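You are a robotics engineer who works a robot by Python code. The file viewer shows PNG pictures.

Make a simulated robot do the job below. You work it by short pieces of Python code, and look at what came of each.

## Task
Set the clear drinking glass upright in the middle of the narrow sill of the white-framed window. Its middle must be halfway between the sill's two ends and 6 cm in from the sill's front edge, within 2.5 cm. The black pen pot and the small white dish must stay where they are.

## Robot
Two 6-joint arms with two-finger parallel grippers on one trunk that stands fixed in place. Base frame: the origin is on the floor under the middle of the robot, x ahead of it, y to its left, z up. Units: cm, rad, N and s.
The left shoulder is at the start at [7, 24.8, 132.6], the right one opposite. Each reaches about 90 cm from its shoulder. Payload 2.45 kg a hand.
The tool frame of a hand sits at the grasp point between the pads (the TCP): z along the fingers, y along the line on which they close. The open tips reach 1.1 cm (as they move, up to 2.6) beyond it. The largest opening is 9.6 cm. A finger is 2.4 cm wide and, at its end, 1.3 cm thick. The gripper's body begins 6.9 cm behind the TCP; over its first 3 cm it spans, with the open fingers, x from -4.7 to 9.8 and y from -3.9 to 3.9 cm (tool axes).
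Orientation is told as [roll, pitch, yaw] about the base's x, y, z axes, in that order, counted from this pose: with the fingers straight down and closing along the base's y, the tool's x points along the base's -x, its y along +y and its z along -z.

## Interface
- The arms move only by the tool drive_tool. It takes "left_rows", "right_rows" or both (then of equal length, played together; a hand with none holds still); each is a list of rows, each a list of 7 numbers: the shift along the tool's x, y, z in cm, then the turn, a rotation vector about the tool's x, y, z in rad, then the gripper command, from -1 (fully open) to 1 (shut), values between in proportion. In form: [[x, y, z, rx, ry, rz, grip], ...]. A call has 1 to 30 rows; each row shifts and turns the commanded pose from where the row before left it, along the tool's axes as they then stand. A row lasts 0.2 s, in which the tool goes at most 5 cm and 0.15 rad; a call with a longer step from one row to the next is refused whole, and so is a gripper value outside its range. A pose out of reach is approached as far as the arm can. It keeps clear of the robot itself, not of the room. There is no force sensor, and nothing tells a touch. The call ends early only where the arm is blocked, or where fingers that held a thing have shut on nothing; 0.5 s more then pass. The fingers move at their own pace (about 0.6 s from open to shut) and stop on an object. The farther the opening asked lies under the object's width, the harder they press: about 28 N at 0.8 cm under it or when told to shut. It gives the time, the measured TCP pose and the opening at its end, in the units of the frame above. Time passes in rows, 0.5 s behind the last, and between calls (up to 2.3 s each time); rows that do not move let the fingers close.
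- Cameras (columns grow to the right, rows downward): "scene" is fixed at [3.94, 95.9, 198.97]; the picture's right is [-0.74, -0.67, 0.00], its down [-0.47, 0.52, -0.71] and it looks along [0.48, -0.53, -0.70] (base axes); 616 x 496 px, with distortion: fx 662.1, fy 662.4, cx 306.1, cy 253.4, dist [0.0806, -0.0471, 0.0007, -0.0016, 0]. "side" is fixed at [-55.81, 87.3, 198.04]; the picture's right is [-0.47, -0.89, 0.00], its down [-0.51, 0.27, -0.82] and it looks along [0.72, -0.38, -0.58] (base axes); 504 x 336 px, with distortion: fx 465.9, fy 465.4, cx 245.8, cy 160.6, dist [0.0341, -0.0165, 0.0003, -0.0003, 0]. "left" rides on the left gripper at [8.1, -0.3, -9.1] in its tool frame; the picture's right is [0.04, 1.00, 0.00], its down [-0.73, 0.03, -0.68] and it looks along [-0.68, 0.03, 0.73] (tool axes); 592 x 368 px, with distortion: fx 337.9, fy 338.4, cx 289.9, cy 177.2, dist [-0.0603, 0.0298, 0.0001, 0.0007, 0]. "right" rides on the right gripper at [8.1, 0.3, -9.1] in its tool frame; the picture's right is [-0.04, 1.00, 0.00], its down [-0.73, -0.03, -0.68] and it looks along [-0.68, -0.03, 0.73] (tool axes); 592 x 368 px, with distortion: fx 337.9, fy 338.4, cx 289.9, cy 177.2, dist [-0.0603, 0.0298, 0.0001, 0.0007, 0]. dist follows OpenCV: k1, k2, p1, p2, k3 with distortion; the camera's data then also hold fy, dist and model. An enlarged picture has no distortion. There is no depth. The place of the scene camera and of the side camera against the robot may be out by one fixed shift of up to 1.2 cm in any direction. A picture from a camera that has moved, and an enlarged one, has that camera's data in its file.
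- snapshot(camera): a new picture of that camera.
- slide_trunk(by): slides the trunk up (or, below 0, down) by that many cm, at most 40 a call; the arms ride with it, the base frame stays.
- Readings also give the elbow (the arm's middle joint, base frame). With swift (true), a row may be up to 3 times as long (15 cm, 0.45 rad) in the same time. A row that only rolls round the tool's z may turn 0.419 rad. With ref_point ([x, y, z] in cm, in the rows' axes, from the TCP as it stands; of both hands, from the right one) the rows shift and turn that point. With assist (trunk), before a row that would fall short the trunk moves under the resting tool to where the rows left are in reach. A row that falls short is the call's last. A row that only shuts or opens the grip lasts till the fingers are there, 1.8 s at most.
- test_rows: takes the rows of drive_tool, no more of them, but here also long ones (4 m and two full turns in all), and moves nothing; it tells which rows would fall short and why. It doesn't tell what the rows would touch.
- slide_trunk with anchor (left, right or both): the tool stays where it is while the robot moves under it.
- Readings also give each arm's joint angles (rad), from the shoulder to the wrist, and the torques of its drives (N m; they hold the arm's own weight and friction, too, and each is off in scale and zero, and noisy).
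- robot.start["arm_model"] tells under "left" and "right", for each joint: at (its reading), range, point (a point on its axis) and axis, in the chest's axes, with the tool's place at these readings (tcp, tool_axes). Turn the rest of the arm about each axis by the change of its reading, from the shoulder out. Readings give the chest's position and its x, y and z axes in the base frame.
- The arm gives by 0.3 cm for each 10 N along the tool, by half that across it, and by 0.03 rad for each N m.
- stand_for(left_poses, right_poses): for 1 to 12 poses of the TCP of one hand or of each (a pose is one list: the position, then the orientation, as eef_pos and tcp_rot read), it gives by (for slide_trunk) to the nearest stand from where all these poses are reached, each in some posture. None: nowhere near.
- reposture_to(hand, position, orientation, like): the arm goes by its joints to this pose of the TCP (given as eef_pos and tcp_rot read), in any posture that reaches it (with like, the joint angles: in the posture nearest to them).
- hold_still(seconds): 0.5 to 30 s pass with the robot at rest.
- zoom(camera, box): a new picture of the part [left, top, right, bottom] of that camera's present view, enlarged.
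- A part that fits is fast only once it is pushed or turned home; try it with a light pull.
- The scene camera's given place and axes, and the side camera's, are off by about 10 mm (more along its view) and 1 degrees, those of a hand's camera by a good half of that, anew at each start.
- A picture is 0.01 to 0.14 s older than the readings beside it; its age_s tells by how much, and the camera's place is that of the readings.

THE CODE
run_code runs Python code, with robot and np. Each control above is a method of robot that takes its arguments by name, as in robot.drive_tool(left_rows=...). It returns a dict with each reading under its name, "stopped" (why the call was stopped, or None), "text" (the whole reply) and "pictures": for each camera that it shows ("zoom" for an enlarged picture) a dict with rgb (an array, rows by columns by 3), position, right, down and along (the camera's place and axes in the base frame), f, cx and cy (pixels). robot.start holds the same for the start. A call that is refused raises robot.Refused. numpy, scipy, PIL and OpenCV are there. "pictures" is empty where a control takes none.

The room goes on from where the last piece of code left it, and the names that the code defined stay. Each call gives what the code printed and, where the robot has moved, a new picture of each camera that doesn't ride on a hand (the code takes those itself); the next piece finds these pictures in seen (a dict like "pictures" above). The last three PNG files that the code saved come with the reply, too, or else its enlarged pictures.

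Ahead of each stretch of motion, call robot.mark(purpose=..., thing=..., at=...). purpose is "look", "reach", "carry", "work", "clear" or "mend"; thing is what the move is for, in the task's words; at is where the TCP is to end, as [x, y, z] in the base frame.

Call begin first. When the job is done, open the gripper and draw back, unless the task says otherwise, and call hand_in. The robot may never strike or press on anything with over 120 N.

Request:
begin()

```text
The code runs in /workdir/runs/start0.
t: 0.0
left_eef_pos: [43.22, 48.17, 123.91]
left_tcp_rot: [0.0, 0.001, -0.001]
left_opening: 9.59
left_joint angles: [2.972, 0.908, 0.0, 1.941, -0.997, -1.183, 0.312]
left_joint torques: [12.28, -15.7, -0.95, -2.12, -0.2, -0.1, 0.2]
left_elbow: [13.69, 54.38, 154.69]
right_eef_pos: [56.36, -24.7, 118.97]
right_tcp_rot: [-0.003, 0.0, -0.001]
right_opening: 9.61
right_joint angles: [2.484, 0.002, 0.0, 1.733, 0.0, -0.747, 0.0]
right_joint torques: [19.17, 0.08, -0.37, -5.52, 0.1, -0.11, -0.06]
right_elbow: [32.65, -24.51, 160.56]
trunk travel left (down, up): [-81.0, 3.0]
chest position: [0.5, 0.23, 132.58]
chest axes: [[1.0, 0.0, -0.0033], [0.0, 1.0, -0.0013], [0.0033, 0.0013, 1.0]]
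at 0 s; pictures: scene, side
```

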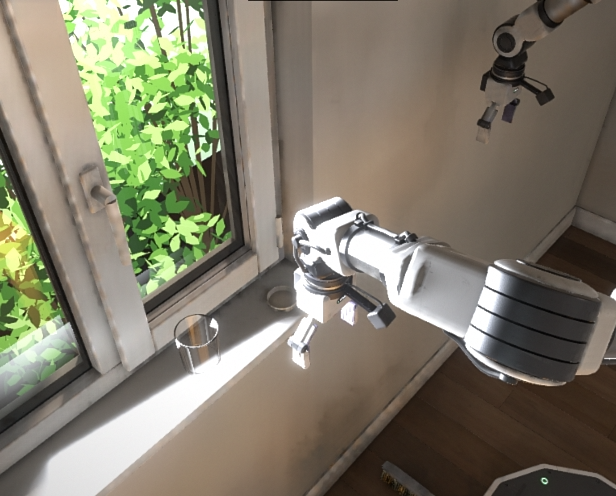

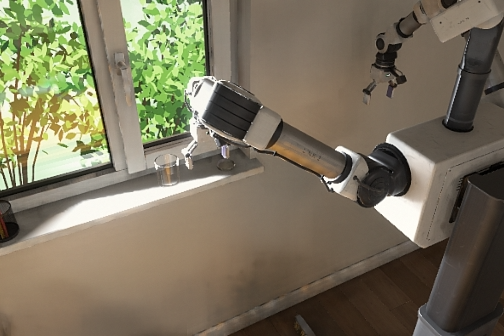

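```python
from PIL import Image
import json
print(robot.start.keys())
print(robot.start['arm_model'])
for k,p in robot.start['pictures'].items():
    print(k,{a:b for a,b in p.items() if a!='rgb'})
L0=robot.snapshot(camera='left')
R0=robot.snapshot(camera='right')
print(L0['text'])
for n,s in (('left',L0),('right',R0)):
    p=s['pictures'][n]
    print({a:b for a,b in p.items() if a!='rgb'})
    Image.fromarray(p['rgb']).resize((1184,736),Image.LANCZOS).save(n+'0.png')
Image.fromarray(robot.start['pictures']['side']['rgb']).resize((1512,1008),Image.LANCZOS).save('side0.png')
```

```text
dict_keys(['stopped', 'text', 't', 'left_eef_pos', 'left_tcp_rot', 'left_opening', 'left_joint angles', 'left_joint torques', 'left_elbow', 'right_eef_pos', 'right_tcp_rot', 'right_opening', 'right_joint angles', 'right_joint torques', 'right_elbow', 'trunk travel left (down, up)', 'chest position', 'chest axes', 'pictures', 'arm_model'])
{'left': {'at': [2.97282, 0.90827, 0.0, 1.93993, -0.99588, -1.18421, 0.31224], 'range': [[-1.15192, 2.96706], [-0.40143, 2.56563], [0.0, 0.0], [0.03491, 2.51327], [-2.86234, 2.86234], [-2.00713, 2.00713], [-3.00197, 3.00197]], 'point': [[6.56, 17.41, 0.07], [6.56, 24.64, 0.08], [7.7, 33.52, 6.93], [13.42, 54.24, 22.41], [23.62, 53.69, 20.27], [42.31, 47.68, 12.38], [42.34, 47.69, 6.88]], 'axis': [[0.0, -1.0, -0.0013], [-0.9863, -0.0002, 0.1647], [0.0, 0.0, 0.0], [-0.1298, 0.6162, -0.7768], [-0.8833, 0.284, 0.3729], [-0.3074, -0.9516, -0.0035], [-0.0054, -0.0019, 1.0]], 'slides': [False, False, False, False, False, False, False], 'tcp': [42.42, 47.72, -8.28], 'tool_axes': [[-1.0, 0.0002, -0.0054], [0.0002, 1.0, 0.0019], [0.0054, 0.0019, -1.0]]}, 'right': {'at': [2.48325, 0.0014, 0.0, 1.73381, -0.00087, -0.74648, -0.00017], 'range': [[-1.15192, 2.96706],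 [-0.40143, 2.56563], [0.0, 0.0], [0.03491, 2.51327], [-2.86234, 2.86234], [-2.00713, 2.00713], [-3.00197, 3.00197]], 'point': [[6.56, -17.77, 0.02], [6.56, -25.0, 0.01], [13.43, -25.03, 8.95], [31.91, -25.09, 27.93], [40.98, -25.09, 22.78], [55.45, -25.06, 7.33], [55.48, -25.05, 1.83]], 'axis': [[0.0, -1.0, -0.0013], [0.793, 0.0008, -0.6092], [0.0, 0.0, 0.0], [0.0008, 1.0, 0.0024], [0.6837, 0.0012, -0.7298], [-0.0002, -1.0, -0.0019], [0.0064, 0.0019, -1.0]], 'slides': [False, False, False, False, False, False, False], 'tcp': [55.58, -25.02, -13.33], 'tool_axes': [[-1.0, 0.0, -0.0064], [0.0, 1.0, 0.0019], [0.0064, 0.0019, -1.0]]}}
scene {'position': array([  3.94,  95.9 , 198.97]), 'right': array([-0.7417, -0.6707,  0.    ]), 'down': array([-0.4728,  0.5228, -0.7093]), 'along': array([ 0.4758, -0.5261, -0.7049]), 'f': 662.1, 'cx': 306.1, 'cy': 253.4, 'fy': 662.4, 'dist': array([ 0.0806, -0.0471,  0.0007, -0.0016,  0.    ]), 'model': 'radial', 'age_s': 0.03}
right {'position': array([ 48.21, -24.59, 128.02]), 'right': array([ 3.920e-02,  9.992e-01, -2.000e-04]), 'down': array([ 0.7326, -0.0285,  0.6801]), 'along': array([ 0.6796, -0.0269, -0.7331]), 'f': 337.9, 'cx': 289.9, 'cy': 177.2, 'fy': 338.4, 'dist': array([-0.0603,  0.0298,  0.0001,  0.0007,  0.    ]), 'model': 'radial', 'age_s': 0.038}
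left {'position': array([ 35.08,  47.71, 133.06]), 'right': array([-0.0395,  0.9992, -0.0019]), 'down': array([0.7345, 0.0303, 0.6778]), 'along': array([ 0.6774,  0.0254, -0.7351]), 'f': 337.9, 'cx': 289.9, 'cy': 177.2, 'fy': 338.4, 'dist': array([-0.0603,  0.0298,  0.0001,  0.0007,  0.    ]), 'model': 'radial', 'age_s': 0.023}
side {'position': array([-55.81,  87.3 , 198.04]), 'right': array([-0.465 , -0.8853,  0.    ]), 'down': array([-0.5097,  0.2677, -0.8176]), 'along': array([ 0.7239, -0.3802, -0.5757]), 'f': 465.9, 'cx': 245.8, 'cy': 160.6, 'fy': 465.4, 'dist': array([ 0.0341, -0.0165,  0.0003, -0.0003,  0.    ]), 'model': 'radial', 'age_s': 0.047}
taken
{'position': array([ 35.08,  47.71, 133.06]), 'right': array([-0.0395,  0.9992, -0.0019]), 'down': array([0.7345, 0.0303, 0.6778]), 'along': array([ 0.6774,  0.0254, -0.7351]), 'f': 337.9, 'cx': 289.9, 'cy': 177.2, 'fy': 338.4, 'dist': array([-0.0603,  0.0298,  0.0001,  0.0007,  0.    ]), 'model': 'radial', 'age_s': 0.023}
{'position': array([ 48.21, -24.59, 128.02]), 'right': array([ 3.920e-02,  9.992e-01, -2.000e-04]), 'down': array([ 0.7326, -0.0285,  0.6801]), 'along': array([ 0.6796, -0.0269, -0.7331]), 'f': 337.9, 'cx': 289.9, 'cy': 177.2, 'fy': 338.4, 'dist': array([-0.0603,  0.0298,  0.0001,  0.0007,  0.    ]), 'model': 'radial', 'age_s': 0.038}
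at 0 s; pictures: left0.png, right0.png, side0.png
```

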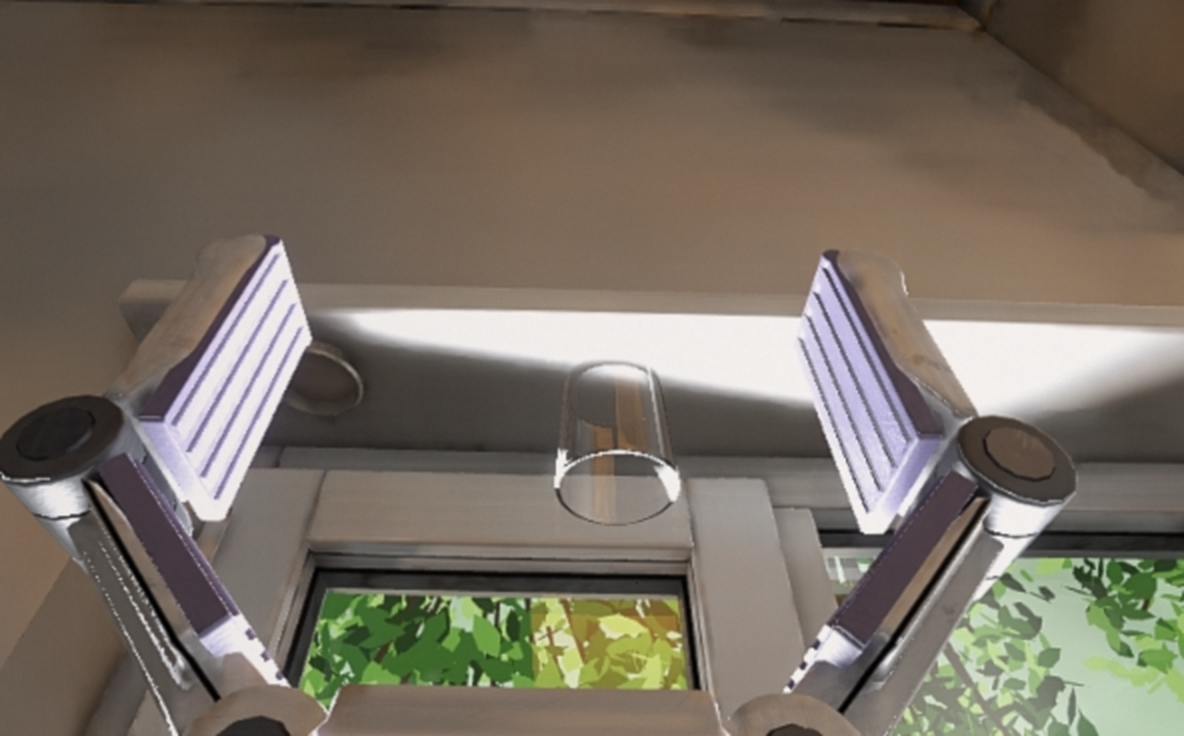

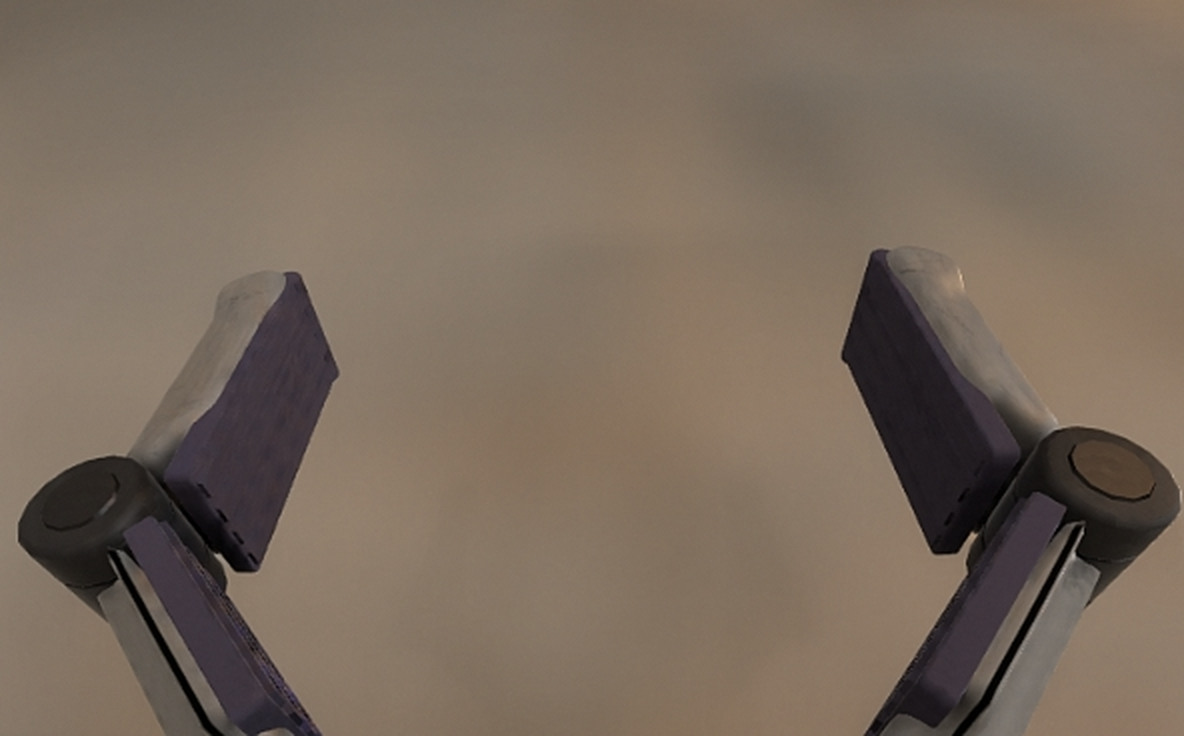

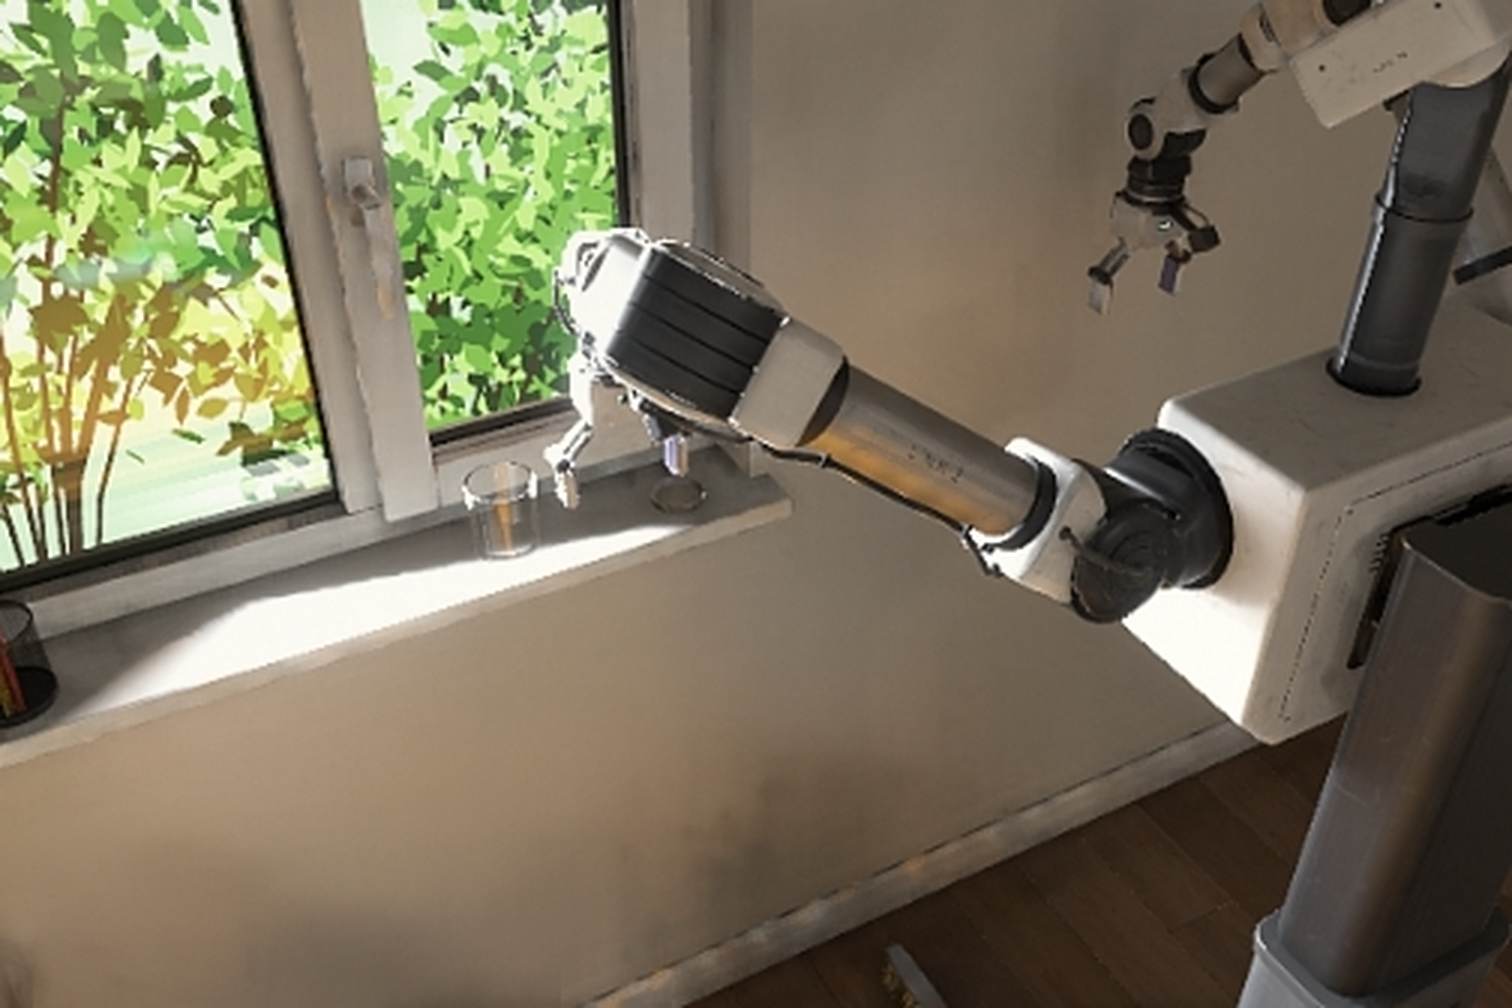

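```python
import cv2
def info(p): return {a:b for a,b in p.items() if a!='rgb'}
Z={}
def zm(name,cam,box):
    r=robot.zoom(camera=cam,box=box)
    p=r['pictures']['zoom']; Z[name]=p
    Image.fromarray(p['rgb']).save(name+'.png')
    print(name,p['rgb'].shape,info(p))
    return p
zm('zs1','side',[140,120,280,213])
zm('zc1','scene',[160,260,320,389])
zm('zl1','left',[250,160,370,280])
```

```text
zs1 (332, 504, 3) {'position': array([-55.81,  87.3 , 198.04]), 'right': array([-0.465 , -0.8853,  0.    ]), 'down': array([-0.5097,  0.2677, -0.8176]), 'along': array([ 0.7239, -0.3802, -0.5757]), 'f': 1661.8, 'cx': 379.2, 'cy': 144.7, 'age_s': 0.047}
zc1 (500, 616, 3) {'position': array([  3.94,  95.9 , 198.97]), 'right': array([-0.7417, -0.6707,  0.    ]), 'down': array([-0.4728,  0.5228, -0.7093]), 'along': array([ 0.4758, -0.5261, -0.7049]), 'f': 2560.4, 'cx': 562.2, 'cy': -23.5, 'age_s': 0.03}
zl1 (373, 592, 3) {'position': array([ 35.08,  47.71, 133.06]), 'right': array([-0.0395,  0.9992, -0.0019]), 'down': array([0.7345, 0.0303, 0.6778]), 'along': array([ 0.6774,  0.0254, -0.7351]), 'f': 1045.1, 'cx': 233.2, 'cy': 53.1, 'age_s': 0.023}
at 0 s; pictures: zs1.png, zc1.png, zl1.png
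```

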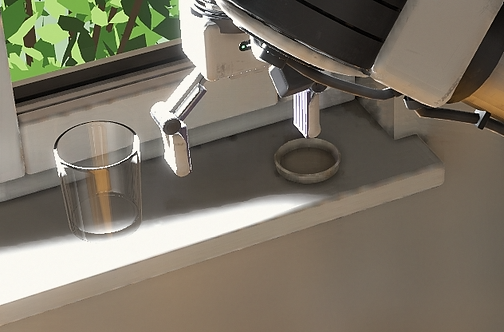

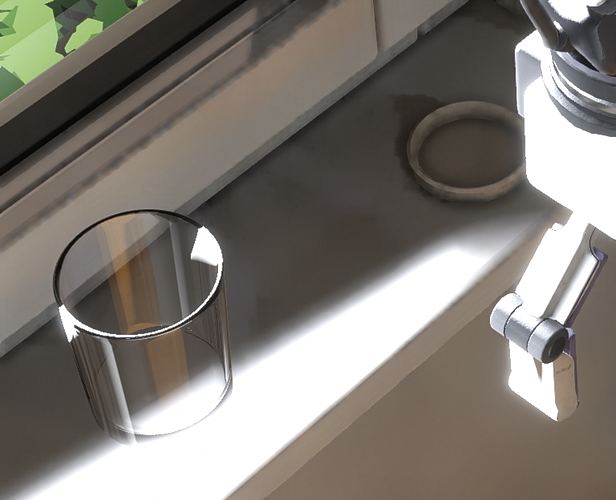

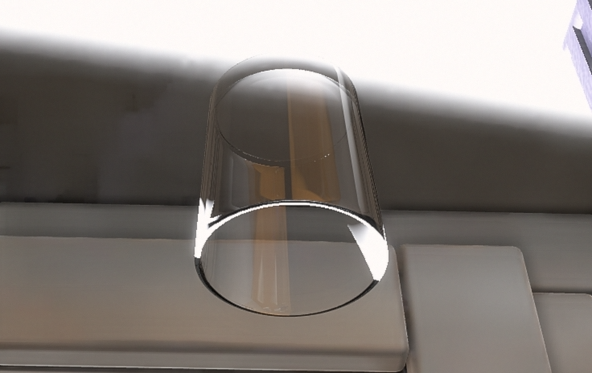

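```python
def ray(p,u,v):
    if 'dist' in p and p.get('dist') is not None:
        K=np.array([[p['f'],0,p['cx']],[0,p.get('fy',p['f']),p['cy']],[0,0,1]])
        x,y=cv2.undistortPoints(np.array([[[u,v]]],float),K,np.array(p['dist'],float))[0,0]
    else:
        x=(u-p['cx'])/p['f']; y=(v-p['cy'])/p['f']
    d=x*np.array(p['right'])+y*np.array(p['down'])+np.array(p['along'])
    return np.array(p['position'],float),d/np.linalg.norm(d)
def proj(p,X):
    X=np.atleast_2d(X)-np.array(p['position'])
    c=np.stack([X@p['right'],X@p['down'],X@p['along']],1)
    K=np.array([[p['f'],0,p['cx']],[0,p.get('fy',p['f']),p['cy']],[0,0,1]])
    d=np.array(p['dist'],float) if p.get('dist') is not None else np.zeros(5)
    return cv2.projectPoints(c,np.zeros(3),np.zeros(3),K,d)[0][:,0]
def tri(*rs):
    A=np.zeros((3,3));b=np.zeros(3)
    for o,d in rs:
        M=np.eye(3)-np.outer(d,d);A+=M;b+=M@o
    X=np.linalg.solve(A,b)
    return X.round(2),[round(float(np.linalg.norm(np.cross(X-o,d))),2) for o,d in rs]
def onz(r,z):
    o,d=r;return o+d*(z-o[2])/d[2]
print('rim',tri(ray(Z['zs1'],96.5,145),ray(Z['zc1'],139,273),ray(Z['zl1'],291,258)))
print('rim s/l',tri(ray(Z['zs1'],96.5,145),ray(Z['zl1'],291,258)))
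print('rim c/l',tri(ray(Z['zc1'],139,273),ray(Z['zl1'],291,258)))
print('rim c/s',tri(ray(Z['zc1'],139,273),ray(Z['zs1'],96.5,145)))
print('dish',tri(ray(Z['zs1'],307,157),ray(Z['zc1'],470,147)))
zm('zl2','left',[40,120,200,230])
zm('zs2','side',[0,170,120,270])
zm('zl3','left',[432,110,592,250])
```

```text
rim (array([ 69.06,  52.27, 107.29]), [1.26, 2.34, 1.12])
rim s/l (array([ 69.74,  51.37, 107.78]), [0.17, 0.17])
rim c/l (array([ 69.89,  52.46, 105.79]), [1.67, 1.67])
rim c/s (array([ 66.23,  53.86, 109.7 ]), [1.66, 1.66])
dish (array([ 65.82,  33.03, 101.34]), [1.9, 1.9])
zl2 (373, 592, 3) {'position': array([ 35.08,  47.71, 133.06]), 'right': array([-0.0395,  0.9992, -0.0019]), 'down': array([0.7345, 0.0303, 0.6778]), 'along': array([ 0.6774,  0.0254, -0.7351]), 'f': 1118.0, 'cx': 870.3, 'cy': 194.0, 'age_s': 0.023}
zs2 (332, 504, 3) {'position': array([-55.81,  87.3 , 198.04]), 'right': array([-0.465 , -0.8853,  0.    ]), 'down': array([-0.5097,  0.2677, -0.8176]), 'along': array([ 0.7239, -0.3802, -0.5757]), 'f': 1550.1, 'cx': 865.6, 'cy': -31.1, 'age_s': 0.047}
zl3 (373, 592, 3) {'position': array([ 35.08,  47.71, 133.06]), 'right': array([-0.0395,  0.9992, -0.0019]), 'down': array([0.7345, 0.0303, 0.6778]), 'along': array([ 0.6774,  0.0254, -0.7351]), 'f': 876.2, 'cx': -224.2, 'cy': 179.1, 'age_s': 0.023}
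at 0 s; pictures: zl2.png, zs2.png, zl3.png
```

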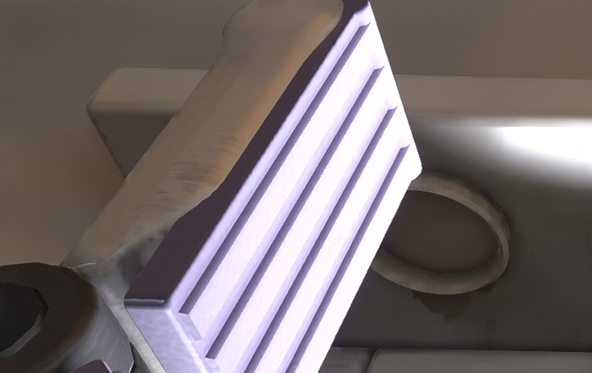

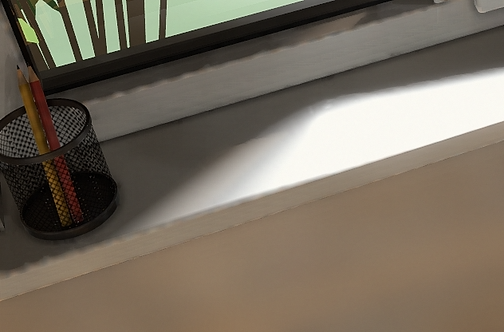

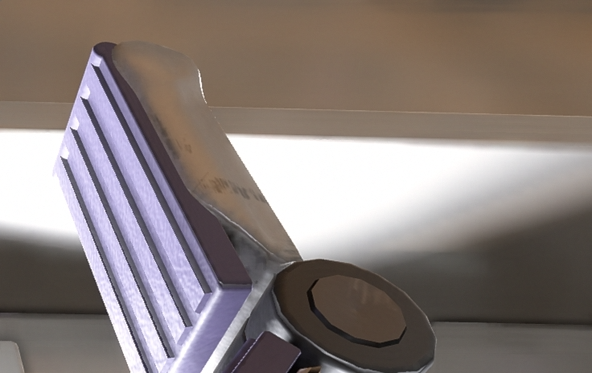

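```python
zm('zs3','side',[215,135,299,191])
zm('zs4','side',[0,185,84,265])
zm('zs5','side',[80,40,200,120])
for n in ('zs3','zs4','zs5'):
    im=Z[n]['rgb'].astype(float)/255
    im=(np.clip(im*1.3,0,1)**0.7*255).astype(np.uint8)
    Image.fromarray(im).resize((im.shape[1]*2,im.shape[0]*2),Image.LANCZOS).save(n+'.png')
```

```text
zs3 (332, 504, 3) {'position': array([-55.81,  87.3 , 198.04]), 'right': array([-0.465 , -0.8853,  0.    ]), 'down': array([-0.5097,  0.2677, -0.8176]), 'along': array([ 0.7239, -0.3802, -0.5757]), 'f': 2757.8, 'cx': 185.6, 'cy': 151.5, 'age_s': 0.047}
zs4 (332, 504, 3) {'position': array([-55.81,  87.3 , 198.04]), 'right': array([-0.465 , -0.8853,  0.    ]), 'down': array([-0.5097,  0.2677, -0.8176]), 'along': array([ 0.7239, -0.3802, -0.5757]), 'f': 1939.3, 'cx': 1093.8, 'cy': -100.7, 'age_s': 0.047}
zs5 (332, 504, 3) {'position': array([-55.81,  87.3 , 198.04]), 'right': array([-0.465 , -0.8853,  0.    ]), 'down': array([-0.5097,  0.2677, -0.8176]), 'along': array([ 0.7239, -0.3802, -0.5757]), 'f': 1931.1, 'cx': 688.8, 'cy': 499.3, 'age_s': 0.047}
at 0 s; pictures: zs3.png, zs4.png, zs5.png
```

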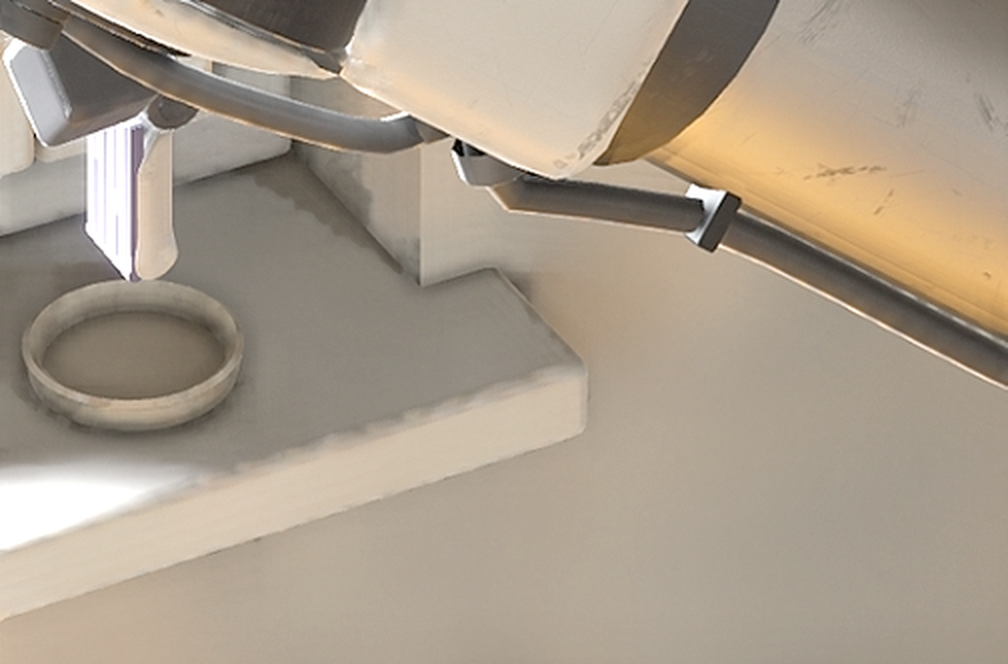

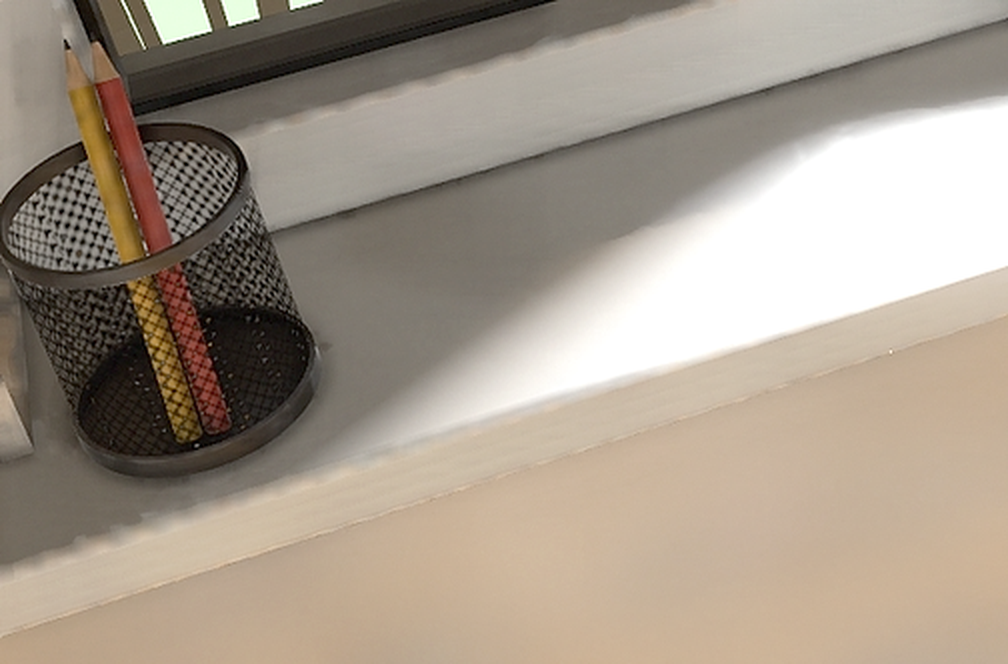

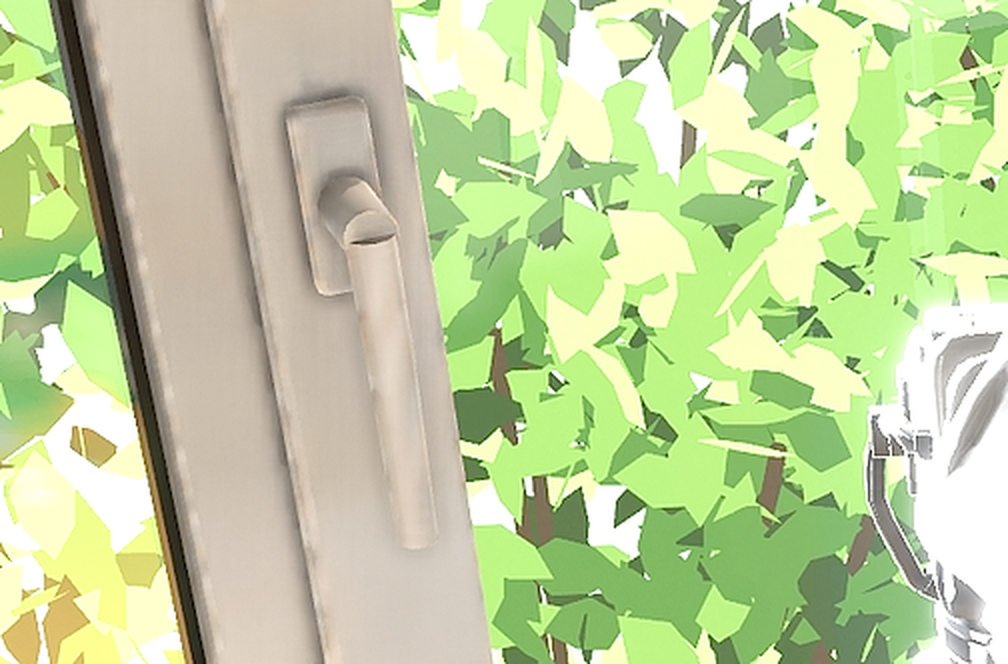

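```python
print('corner top',tri(ray(Z['zs3'],586/2,362/2),ray(Z['zl2'],86,108)))
print('corner bot',tri(ray(Z['zs3'],586/2,431/2),ray(Z['zl2'],116,67)))
for z in (98,99,100):
    print('z',z)
    a=onz(ray(Z['zs3'],421/2,287/2),z); b=onz(ray(Z['zs4'],33/2,454/2),z)
    print(' reveal R',a.round(1),'L',b.round(1),'mid',((a+b)/2).round(1))
    print(' sill corner R',onz(ray(Z['zs3'],586/2,362/2),z).round(1),onz(ray(Z['zl2'],86,108),z).round(1),' ear',onz(ray(Z['zs3'],496/2,267/2),z).round(1))
    print(' front side',[onz(ray(Z['zs4'],u/2,v/2),z).round(1) for u,v in ((0,575),(600,385),(1000,270))])
    print(' back side',[onz(ray(Z['zs4'],u/2,v/2),z).round(1) for u,v in ((275,231),(1000,24))],onz(ray(Z['zs3'],290/2,153/2),z).round(1))
    print(' front left',onz(ray(Z['zl2'],560,123),z).round(1),onz(ray(Z['zl3'],20,127),z).round(1),onz(ray(Z['zl3'],500,140),z).round(1))
    print(' back left',onz(ray(Z['zl1'],50,203),z).round(1),onz(ray(Z['zl3'],550,324),z).round(1))
    print(' glass base',onz(ray(Z['zl1'],283,112),z).round(1),onz(ray(Z['zs1'],105,216),z).round(1))
pl=[onz(ray(Z['zl1'],u,v),107.8) for u,v in ((194,255),(388,258),(291,201),(291,316))]
print(np.round(pl,2))
sc=robot.start['pictures']['scene']
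print('handle',tri(ray(Z['zs5'],372/2,228/2),ray(sc,108,200)))
for x in (68,70,72):
    o,d=ray(Z['zs5'],420/2,545/2); print((o+d*(x-o[0])/d[0]).round(1))
```

```text
corner top (array([65.02, 16.35, 97.  ]), [0.21, 0.21])
corner bot (array([64.68, 16.5 , 94.6 ]), [0.22, 0.22])
z 98
 reveal R [70.  19.4 98. ] L [ 69.8 109.3  98. ] mid [69.9 64.4 98. ]
 sill corner R [64.1 16.8 98. ] [64.  17.5 98. ]  ear [69.9 16.8 98. ]
 front side [array([ 63.8, 110.7,  98. ]), array([64. , 90.5, 98. ]), array([63.4, 75.9, 98. ])]
 back side [array([ 78.7, 100.2,  98. ]), array([78.5, 72.3, 98. ])] [78.8 19.6 98. ]
 front left [64.  36.3 98. ] [63.2 61.4 98. ] [63.1 86.6 98. ]
 back left [78.5 39.7 98. ] [78. 99. 98.]
 glass base [71.1 51.5 98. ] [71.7 50.8 98. ]
z 99
 reveal R [68.8 20.1 99. ] L [ 68.5 109.1  99. ] mid [68.6 64.6 99. ]
 sill corner R [62.9 17.5 99. ] [63.2 18.3 99. ]  ear [68.6 17.5 99. ]
 front side [array([ 62.6, 110.4,  99. ]), array([62.8, 90.5, 99. ]), array([62.2, 76.1, 99. ])]
 back side [array([ 77.3, 100.1,  99. ]), array([77.2, 72.4, 99. ])] [77.4 20.3 99. ]
 front left [63.2 36.6 99. ] [62.4 61.  99. ] [62.3 85.5 99. ]
 back left [77.3 39.9 99. ] [76.7 97.5 99. ]
 glass base [70.1 51.4 99. ] [70.5 51.2 99. ]
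z 100
 reveal R [ 67.5  20.8 100. ] L [ 67.3 108.8 100. ] mid [ 67.4  64.8 100. ]
 sill corner R [ 61.7  18.2 100. ] [ 62.4  19.2 100. ]  ear [ 67.4  18.2 100. ]
 front side [array([ 61.4, 110.2, 100. ]), array([ 61.6,  90.5, 100. ]), array([ 61. ,  76.2, 100. ])]
 back side [array([ 76., 100., 100.]), array([ 75.8,  72.6, 100. ])] [ 76.1  21.  100. ]
 front left [ 62.4  36.9 100. ] [ 61.6  60.6 100. ] [ 61.5  84.3 100. ]
 back left [ 76.   40.2 100. ] [ 75.5  96.  100. ]
 glass base [ 69.1  51.3 100. ] [ 69.2  51.6 100. ]
[[ 69.4   47.45 107.8 ]
 [ 69.27  55.23 107.8 ]
 [ 65.87  51.07 107.8 ]
 [ 73.55  51.66 107.8 ]]
handle (array([ 68.58,  62.02, 142.87]), [1.7, 1.7])
[ 68.   60.8 132. ]
[ 70.   60.4 130.9]
[ 72.   60.  129.8]
at 0 s; pictures: none, as the robot has not moved
```

```python
from scipy.spatial.transform import Rotation as Rot
Rb=np.diag([-1.,1,-1])
def Rof(rpy): return Rot.from_euler('xyz',rpy).as_matrix()@Rb
def rows_from(p0,R0,poses):
    rows=[];p=np.array(p0,float);R=R0
    for q,Rq,g in poses:
        d=R.T@(np.array(q)-p); rv=Rot.from_matrix(R.T@Rq).as_rotvec()
        rows.append([*map(float,d),*map(float,rv),float(g)]);p=np.array(q,float);R=Rq
    return rows
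S=robot.start
p0=np.array(S['left_eef_pos']);R0_=Rof(S['left_tcp_rot'])
lc=S['pictures']['left']
camT={k:R0_.T@np.array(lc[k]) for k in ('right','down','along')};camT['position']=R0_.T@(lc['position']-p0)
def cam_at(p,R):
    c=dict(info(lc));c.update({k:R@camT[k] for k in ('right','down','along')});c['position']=p+R@camT['position'];return c
yaw=np.radians(28);pit=-np.radians(45)
Rg=Rof([0,pit,yaw]);print('approach',Rg[:,2])
G=np.array([70.4,51.4,104.3]);pre=G-11*Rg[:,2];print(pre)
ss=[.04,.11,.19,.28,.40,.54,.68,.81,.92,1.]
ys=[.22,.48,.74,.96,1,1,1,1,1,1]
ps=[.01,.03,.06,.12,.26,.43,.60,.76,.90,1]
path=[(p0+(pre-p0)*s,Rof([0,pit*b,yaw*a]),-1) for s,a,b in zip(ss,ys,ps)]
for q,R,g in path: print(q.round(1),proj(cam_at(q,R),[[64,112,97.5],[70.4,51.4,107]]).round().tolist())
full=path+[(G-6*Rg[:,2],Rg,-1),(G,Rg,-1),(G+[0,0,3],Rg,-1),([70,64.4,107.3],Rg,-1),([70,64.4,104.3],Rg,-1),(np.array([70,64.4,104.3])-15*Rg[:,2],Rg,-1)]
rows=rows_from(p0,R0_,full)
print(np.round([[np.linalg.norm(r[:3]),np.linalg.norm(r[3:6])] for r in rows],3).tolist())
print(robot.test_rows(left_rows=rows)['text'])
```

```text
approach [ 0.62433823  0.33196653 -0.70710678]
[ 63.53227947  47.74836822 112.07817459]
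[ 44.   48.2 123.4] [[681.0, 199.0], [286.0, 240.0]]
[ 45.5  48.1 122.6] [[630.0, 224.0], [262.0, 234.0]]
[ 47.1  48.1 121.7] [[587.0, 241.0], [239.0, 223.0]]
[ 48.9  48.1 120.6] [[555.0, 245.0], [222.0, 207.0]]
[ 51.3  48.  119.2] [[562.0, 220.0], [227.0, 181.0]]
[ 54.2  47.9 117.5] [[583.0, 188.0], [238.0, 153.0]]
[ 57.   47.9 115.9] [[609.0, 158.0], [250.0, 129.0]]
[ 59.7  47.8 114.3] [[641.0, 130.0], [264.0, 110.0]]
[ 61.9  47.8 113. ] [[676.0, 106.0], [279.0, 99.0]]
[ 63.5  47.7 112.1] [[707.0, 90.0], [292.0, 94.0]]
[[0.94, 0.109], [1.646, 0.128], [1.881, 0.129], [2.116, 0.117], [2.821, 0.112], [3.292, 0.134], [3.292, 0.134], [3.056, 0.126], [2.586, 0.11], [1.881, 0.079], [5.0, 0.0], [6.0, 0.0], [3.0, 0.0], [13.006, 0.0], [3.0, 0.0], [15.0, 0.0]]
every row is in reach
at 0 s; pictures: scene, side
```

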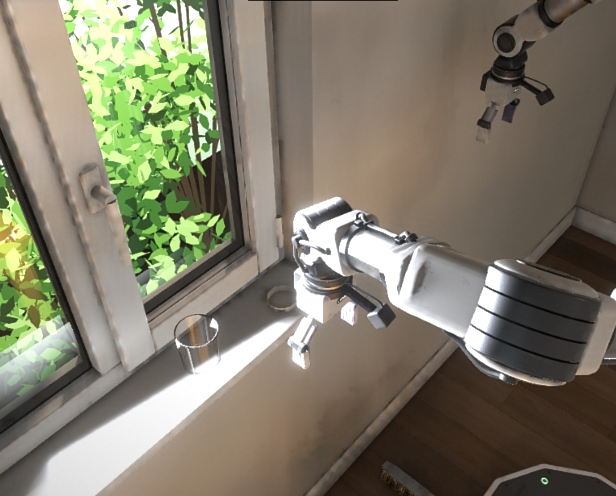

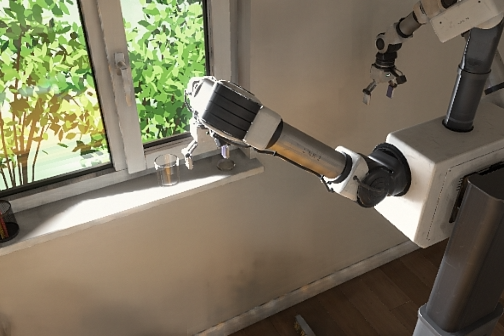

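```python
robot.mark(purpose='reach',thing='clear drinking glass',at=G.tolist())
r=robot.drive_tool(left_rows=rows[:5])
print(r['text'])
s=robot.snapshot(camera='left');L1=s['pictures']['left']
Image.fromarray(L1['rgb']).resize((1184,736),Image.LANCZOS).save('left1.png')
def big(n,g=0.75,k=2):
    im=Z[n]['rgb'].astype(float)/255
    im=(im**g*255).astype(np.uint8)
    Image.fromarray(im).resize((im.shape[1]*k,im.shape[0]*k),Image.LANCZOS).save(n+'.png')
zm('m1','left',[472,185,592,260]);big('m1')
zm('m2','left',[130,90,330,215]);big('m2')
```

```text
t: 1.6
left_eef_pos: [51.39, 47.84, 119.07]
left_tcp_rot: [-0.003, -0.203, 0.488]
left_opening: 9.59
left_joint angles: [2.717, 0.742, 0.0, 1.878, -1.066, -0.789, 0.873]
left_joint torques: [15.57, -12.87, -0.98, -2.72, -0.04, 0.03, 0.11]
left_elbow: [21.25, 50.04, 156.46]
right_eef_pos: [56.37, -24.74, 118.95]
right_tcp_rot: [-0.004, 0.001, -0.001]
right_opening: 9.61
right_joint angles: [2.485, 0.0, 0.0, 1.737, -0.002, -0.747, 0.002]
right_joint torques: [19.77, 0.11, -0.32, -5.32, 0.18, -0.19, -0.11]
right_elbow: [32.4, -24.9, 160.42]
left joints allow a turn about the tool's z of: [3.84, -2.094]
trunk travel left (down, up): [-81.0, 3.0]
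chest position: [0.52, 0.22, 132.57]
chest axes: [[1.0, 0.0001, -0.004], [-0.0001, 1.0, -0.001], [0.004, 0.001, 1.0]]
m1 (373, 592, 3) {'position': array([ 42.94,  43.07, 126.49]), 'right': array([-0.5036,  0.8638, -0.01  ]), 'down': array([0.4988, 0.3002, 0.8131]), 'along': array([ 0.7054,  0.4045, -0.582 ]), 'f': 1585.8, 'cx': -867.0, 'cy': -31.6, 'age_s': 0.046}
m2 (373, 592, 3) {'position': array([ 42.94,  43.07, 126.49]), 'right': array([-0.5036,  0.8638, -0.01  ]), 'down': array([0.4988, 0.3002, 0.8131]), 'along': array([ 0.7054,  0.4045, -0.582 ]), 'f': 986.1, 'cx': 474.4, 'cy': 259.9, 'age_s': 0.046}
at 2 s; pictures: scene, side, left1.png, m1.png, m2.png
```

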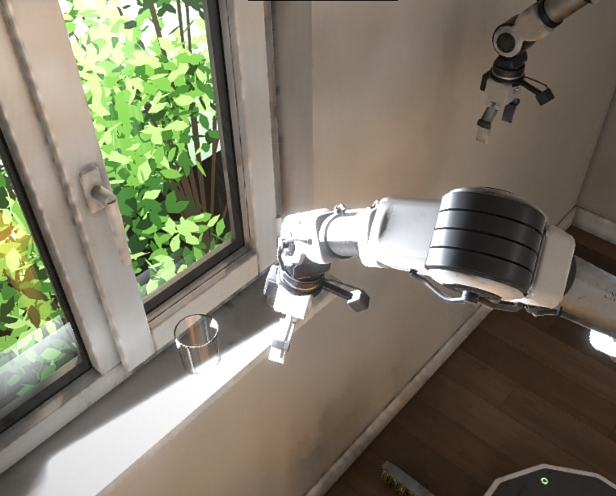

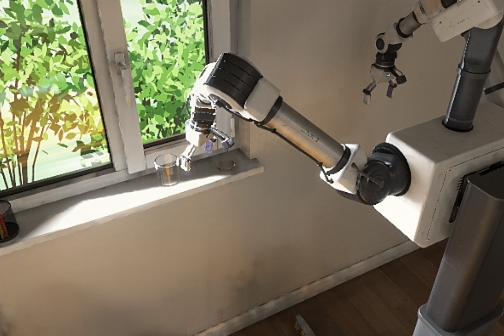

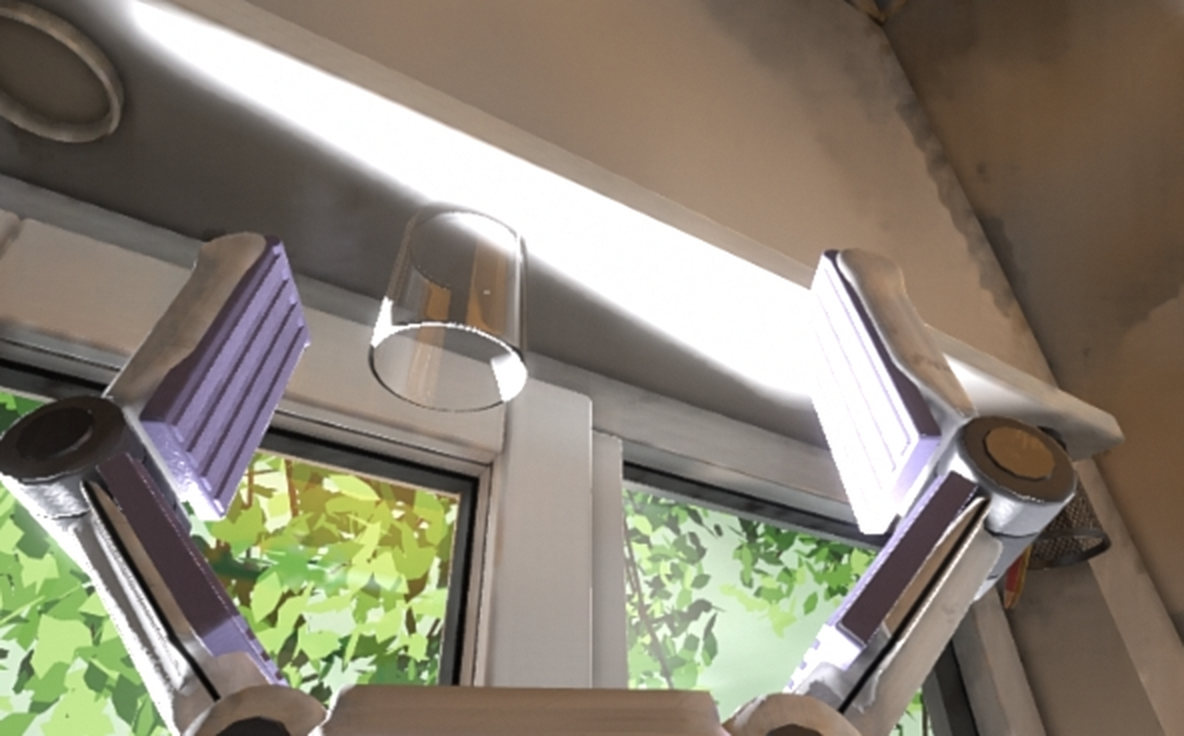

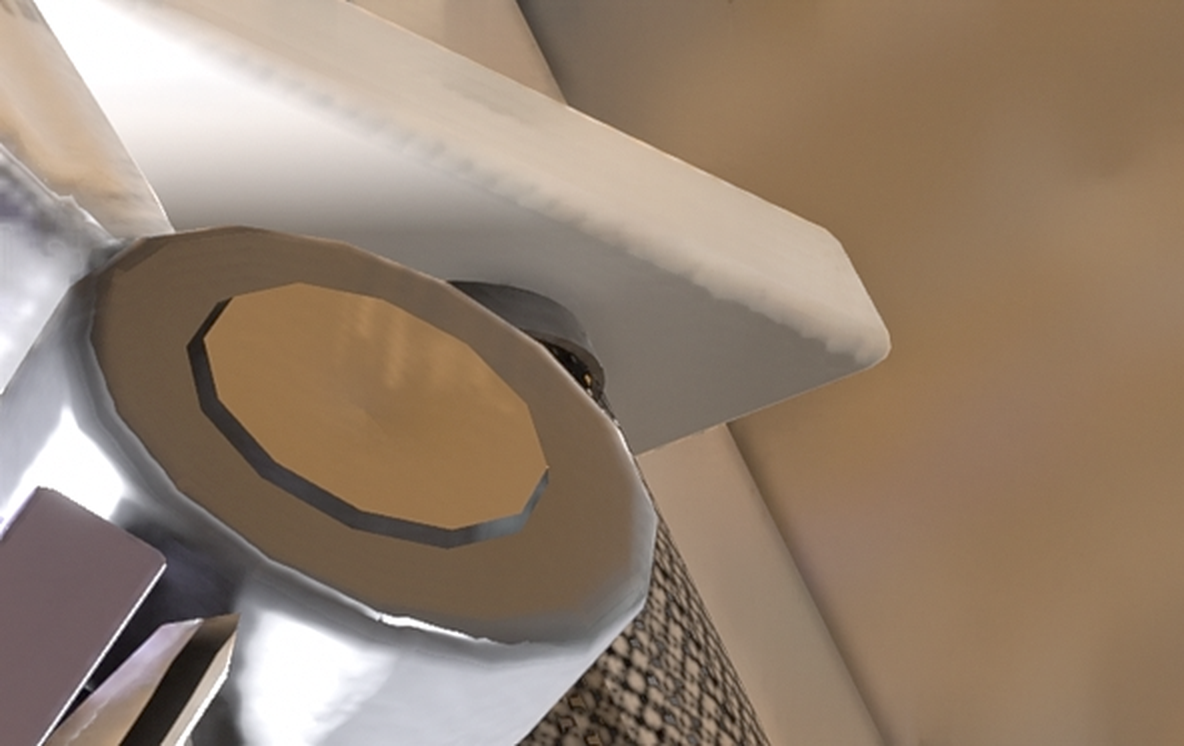

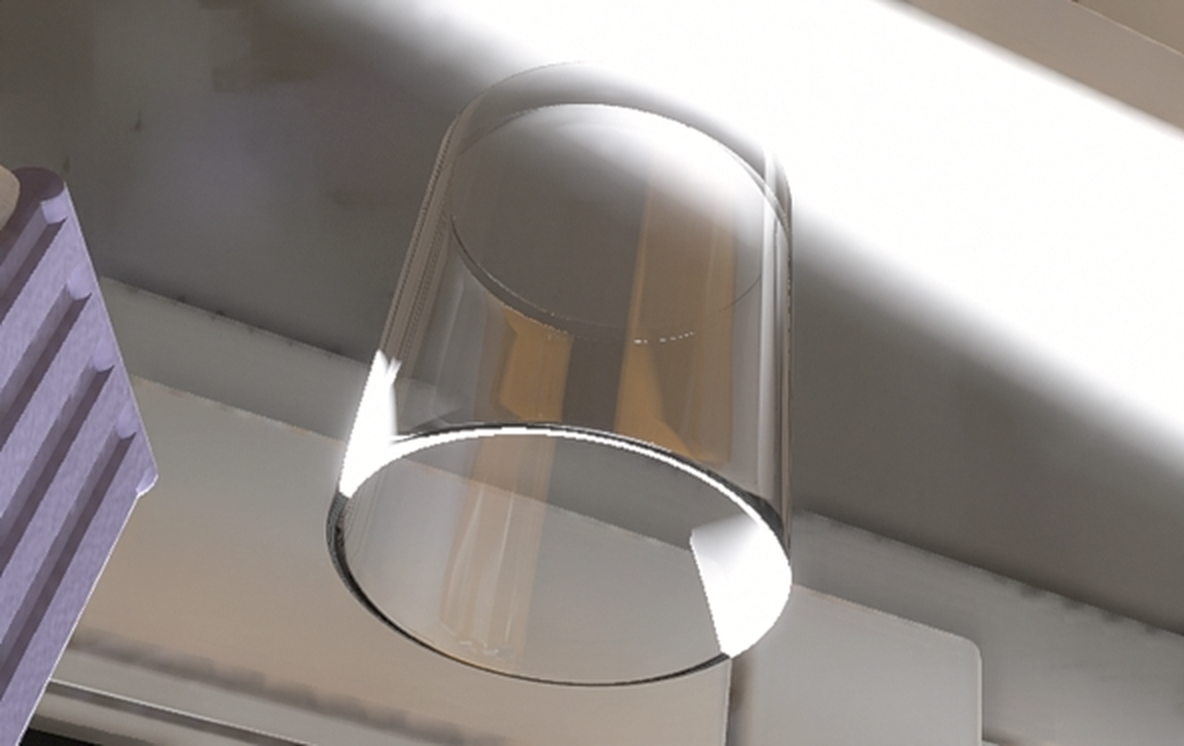

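```python
from scipy.optimize import least_squares
for z in (97,97.5,98,98.5): print(z,onz(ray(Z['m1'],890/2,360/2),z).round(1))
kind=lambda n:'side' if n.startswith('zs') else 'scene' if n.startswith('zc') else 'hand'
def corr(p,e):
    M=np.stack([p['right'],p['down'],p['along']],1)
    M2=M@Rot.from_rotvec(e[3:]).as_matrix()
    c=dict(info(p));c['position']=np.array(p['position'])+M@e[:3];c['right'],c['down'],c['along']=M2.T
    return c
names=['xf','ang','zs','yR','yL','th','wall','dep','earR','earL','gx','gy','gz','gr']
x0=np.array([64,0,97.5,16.6,112,2.5,6,14.7,2.6,2.6,70.3,51.4,107.3,3.9]+[0]*18,float)
def SP(P,a,y,dz=0): return np.array([P['xf']+a+P['ang']*(y-64),y-P['ang']*a,P['zs']+dz])
pts=[('zs3',293,181,lambda P:SP(P,0,P['yR'])),('zs3',293,215.5,lambda P:SP(P,0,P['yR'],-P['th'])),
('zl2',85,108,lambda P:SP(P,0,P['yR'])),('zl2',116,67,lambda P:SP(P,0,P['yR'],-P['th'])),
('zs3',248,133.5,lambda P:SP(P,P['wall'],P['yR'])),('zs3',210.5,143.5,lambda P:SP(P,P['wall'],P['yR']+P['earR'])),
('zs3',145,76.5,lambda P:SP(P,P['dep'],P['yR']+P['earR'])),
('zs4',16.5,227,lambda P:SP(P,P['wall'],P['yL']-P['earL'])),
('m1',448,179.5,lambda P:SP(P,0,P['yL'])),('m1',417,115.5,lambda P:SP(P,0,P['yL'],-P['th']))]
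lines=[('zs4',300,192.5,0,0),('zs4',500,135,0,0),('zs4',0,318,0,1),('zs4',500,159,0,1),('zs3',0,309,0,1),('zl2',560,123,0,0),('zl2',560,79,0,1),('zl3',20,127,0,0),('zl3',500,140,0,0),('zl3',500,114,0,1),('m1',177,0,0,1),('m2',590,66,0,0),
('zs4',137.5,115.5,1,0),('zs4',500,12,1,0),('zl1',50,203,1,0),('zl3',550,324,1,0),('m2',52,139,1,0),('m2',590,317,1,0)]
rims={'zl1':[(194,255),(388,258),(291,200),(291,316)],'m2':[(163,267),(396,290),(260,210.5),(300,343),(190,312),(365,329)],
'zs1':[(54,148),(139,143),(97,121.5),(95,169)],'zc1':[(54,282),(224,263),(145,209),(130,339)]}
def res(x):
    P=dict(zip(names,x));E={'side':x[14:20],'scene':x[20:26],'hand':x[26:32]}
    C={n:corr(Z[n],E[kind(n)]) for n in Z}
    out=[]
    for n,u,v,f in pts:
        o,d=ray(C[n],u,v);out+=list(np.cross(f(P)-o,d)/0.15)
    for n,u,v,b,t in lines:
        o,d=ray(C[n],u,v);a=SP(P,P['dep']*b,0,-P['th']*t);e=SP(P,P['dep']*b,100,-P['th']*t)-a
        m=np.cross(d,e);out.append((a-o)@m/np.linalg.norm(m)/0.15)
    for n,l in rims.items():
        for u,v in l:
            q=onz(ray(C[n],u,v),P['gz']);out.append((np.hypot(q[0]-P['gx'],q[1]-P['gy'])-P['gr'])/0.12)
    for k,s in (('side',1),('scene',1),('hand',.55)):
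        out+=list(E[k][:3]/(np.array([.8,.8,1.2])*s))+list(E[k][3:]/(0.012*s))
    return np.array(out)
sol=least_squares(res,x0);P=dict(zip(names,sol.x))
sd=np.sqrt(np.diag(np.linalg.inv(sol.jac.T@sol.jac)))
print({k:(round(v,3),round(s_,2)) for (k,v),s_ in zip(P.items(),sd)});print(sol.x[14:].reshape(3,6).round(3));print(sol.cost,np.abs(sol.fun).max())
print('target',SP(P,6,(P['yR']+P['yL'])/2))
```

```text
97 [ 64.7 114.   97. ]
97.5 [ 64.3 112.8  97.5]
98 [ 64.  111.6  98. ]
98.5 [ 63.6 110.4  98.5]
{'xf': (np.float64(63.826), np.float64(0.47)), 'ang': (np.float64(-0.001), np.float64(0.01)), 'zs': (np.float64(98.083), np.float64(0.65)), 'yR': (np.float64(18.388), np.float64(0.52)), 'yL': (np.float64(113.256), np.float64(1.22)), 'th': (np.float64(2.579), np.float64(0.1)), 'wall': (np.float64(6.002), np.float64(0.18)), 'dep': (np.float64(14.855), np.float64(0.22)), 'earR': (np.float64(2.653), np.float64(0.15)), 'earL': (np.float64(3.037), np.float64(1.02)), 'gx': (np.float64(70.775), np.float64(0.36)), 'gy': (np.float64(52.215), np.float64(0.33)), 'gz': (np.float64(107.292), np.float64(0.54)), 'gr': (np.float64(3.987), np.float64(0.05))}
[[ 0.028  0.284  0.607 -0.    -0.008  0.002]
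 [-0.069 -0.659 -0.514  0.021 -0.003  0.003]
 [ 0.696  0.263  0.05   0.001  0.003  0.007]]
13.173179926925018 1.74706037679147
target [69.82438636 65.82854178 98.08343289]
at 2 s; pictures: none, as the robot has not moved
```

```python
zm('f1','left',[90,105,210,180]);big('f1',1)
zm('f2','left',[350,105,470,180]);big('f2',1)
p1=np.array(r['left_eef_pos']);R1=Rof(r['left_tcp_rot'])
for n,sy in (('f1',-1),('f2',1)):
    print(n,(2*proj(Z[n],[p1+R1@np.array([sx*1.2,sy*4.8,1.1]) for sx in (1,-1)])).round())
```

```text
f1 (373, 592, 3) {'position': array([ 42.94,  43.07, 126.49]), 'right': array([-0.5036,  0.8638, -0.01  ]), 'down': array([0.4988, 0.3002, 0.8131]), 'along': array([ 0.7054,  0.4045, -0.582 ]), 'f': 1613.1, 'cx': 974.9, 'cy': 355.5, 'age_s': 0.046}
f2 (373, 592, 3) {'position': array([ 42.94,  43.07, 126.49]), 'right': array([-0.5036,  0.8638, -0.01  ]), 'down': array([0.4988, 0.3002, 0.8131]), 'along': array([ 0.7054,  0.4045, -0.582 ]), 'f': 1628.8, 'cx': -290.3, 'cy': 356.4, 'age_s': 0.046}
f1 [[664. 135.]
 [794. 618.]]
f2 [[682. 218.]
 [512. 686.]]
at 2 s; pictures: f1.png, f2.png
```

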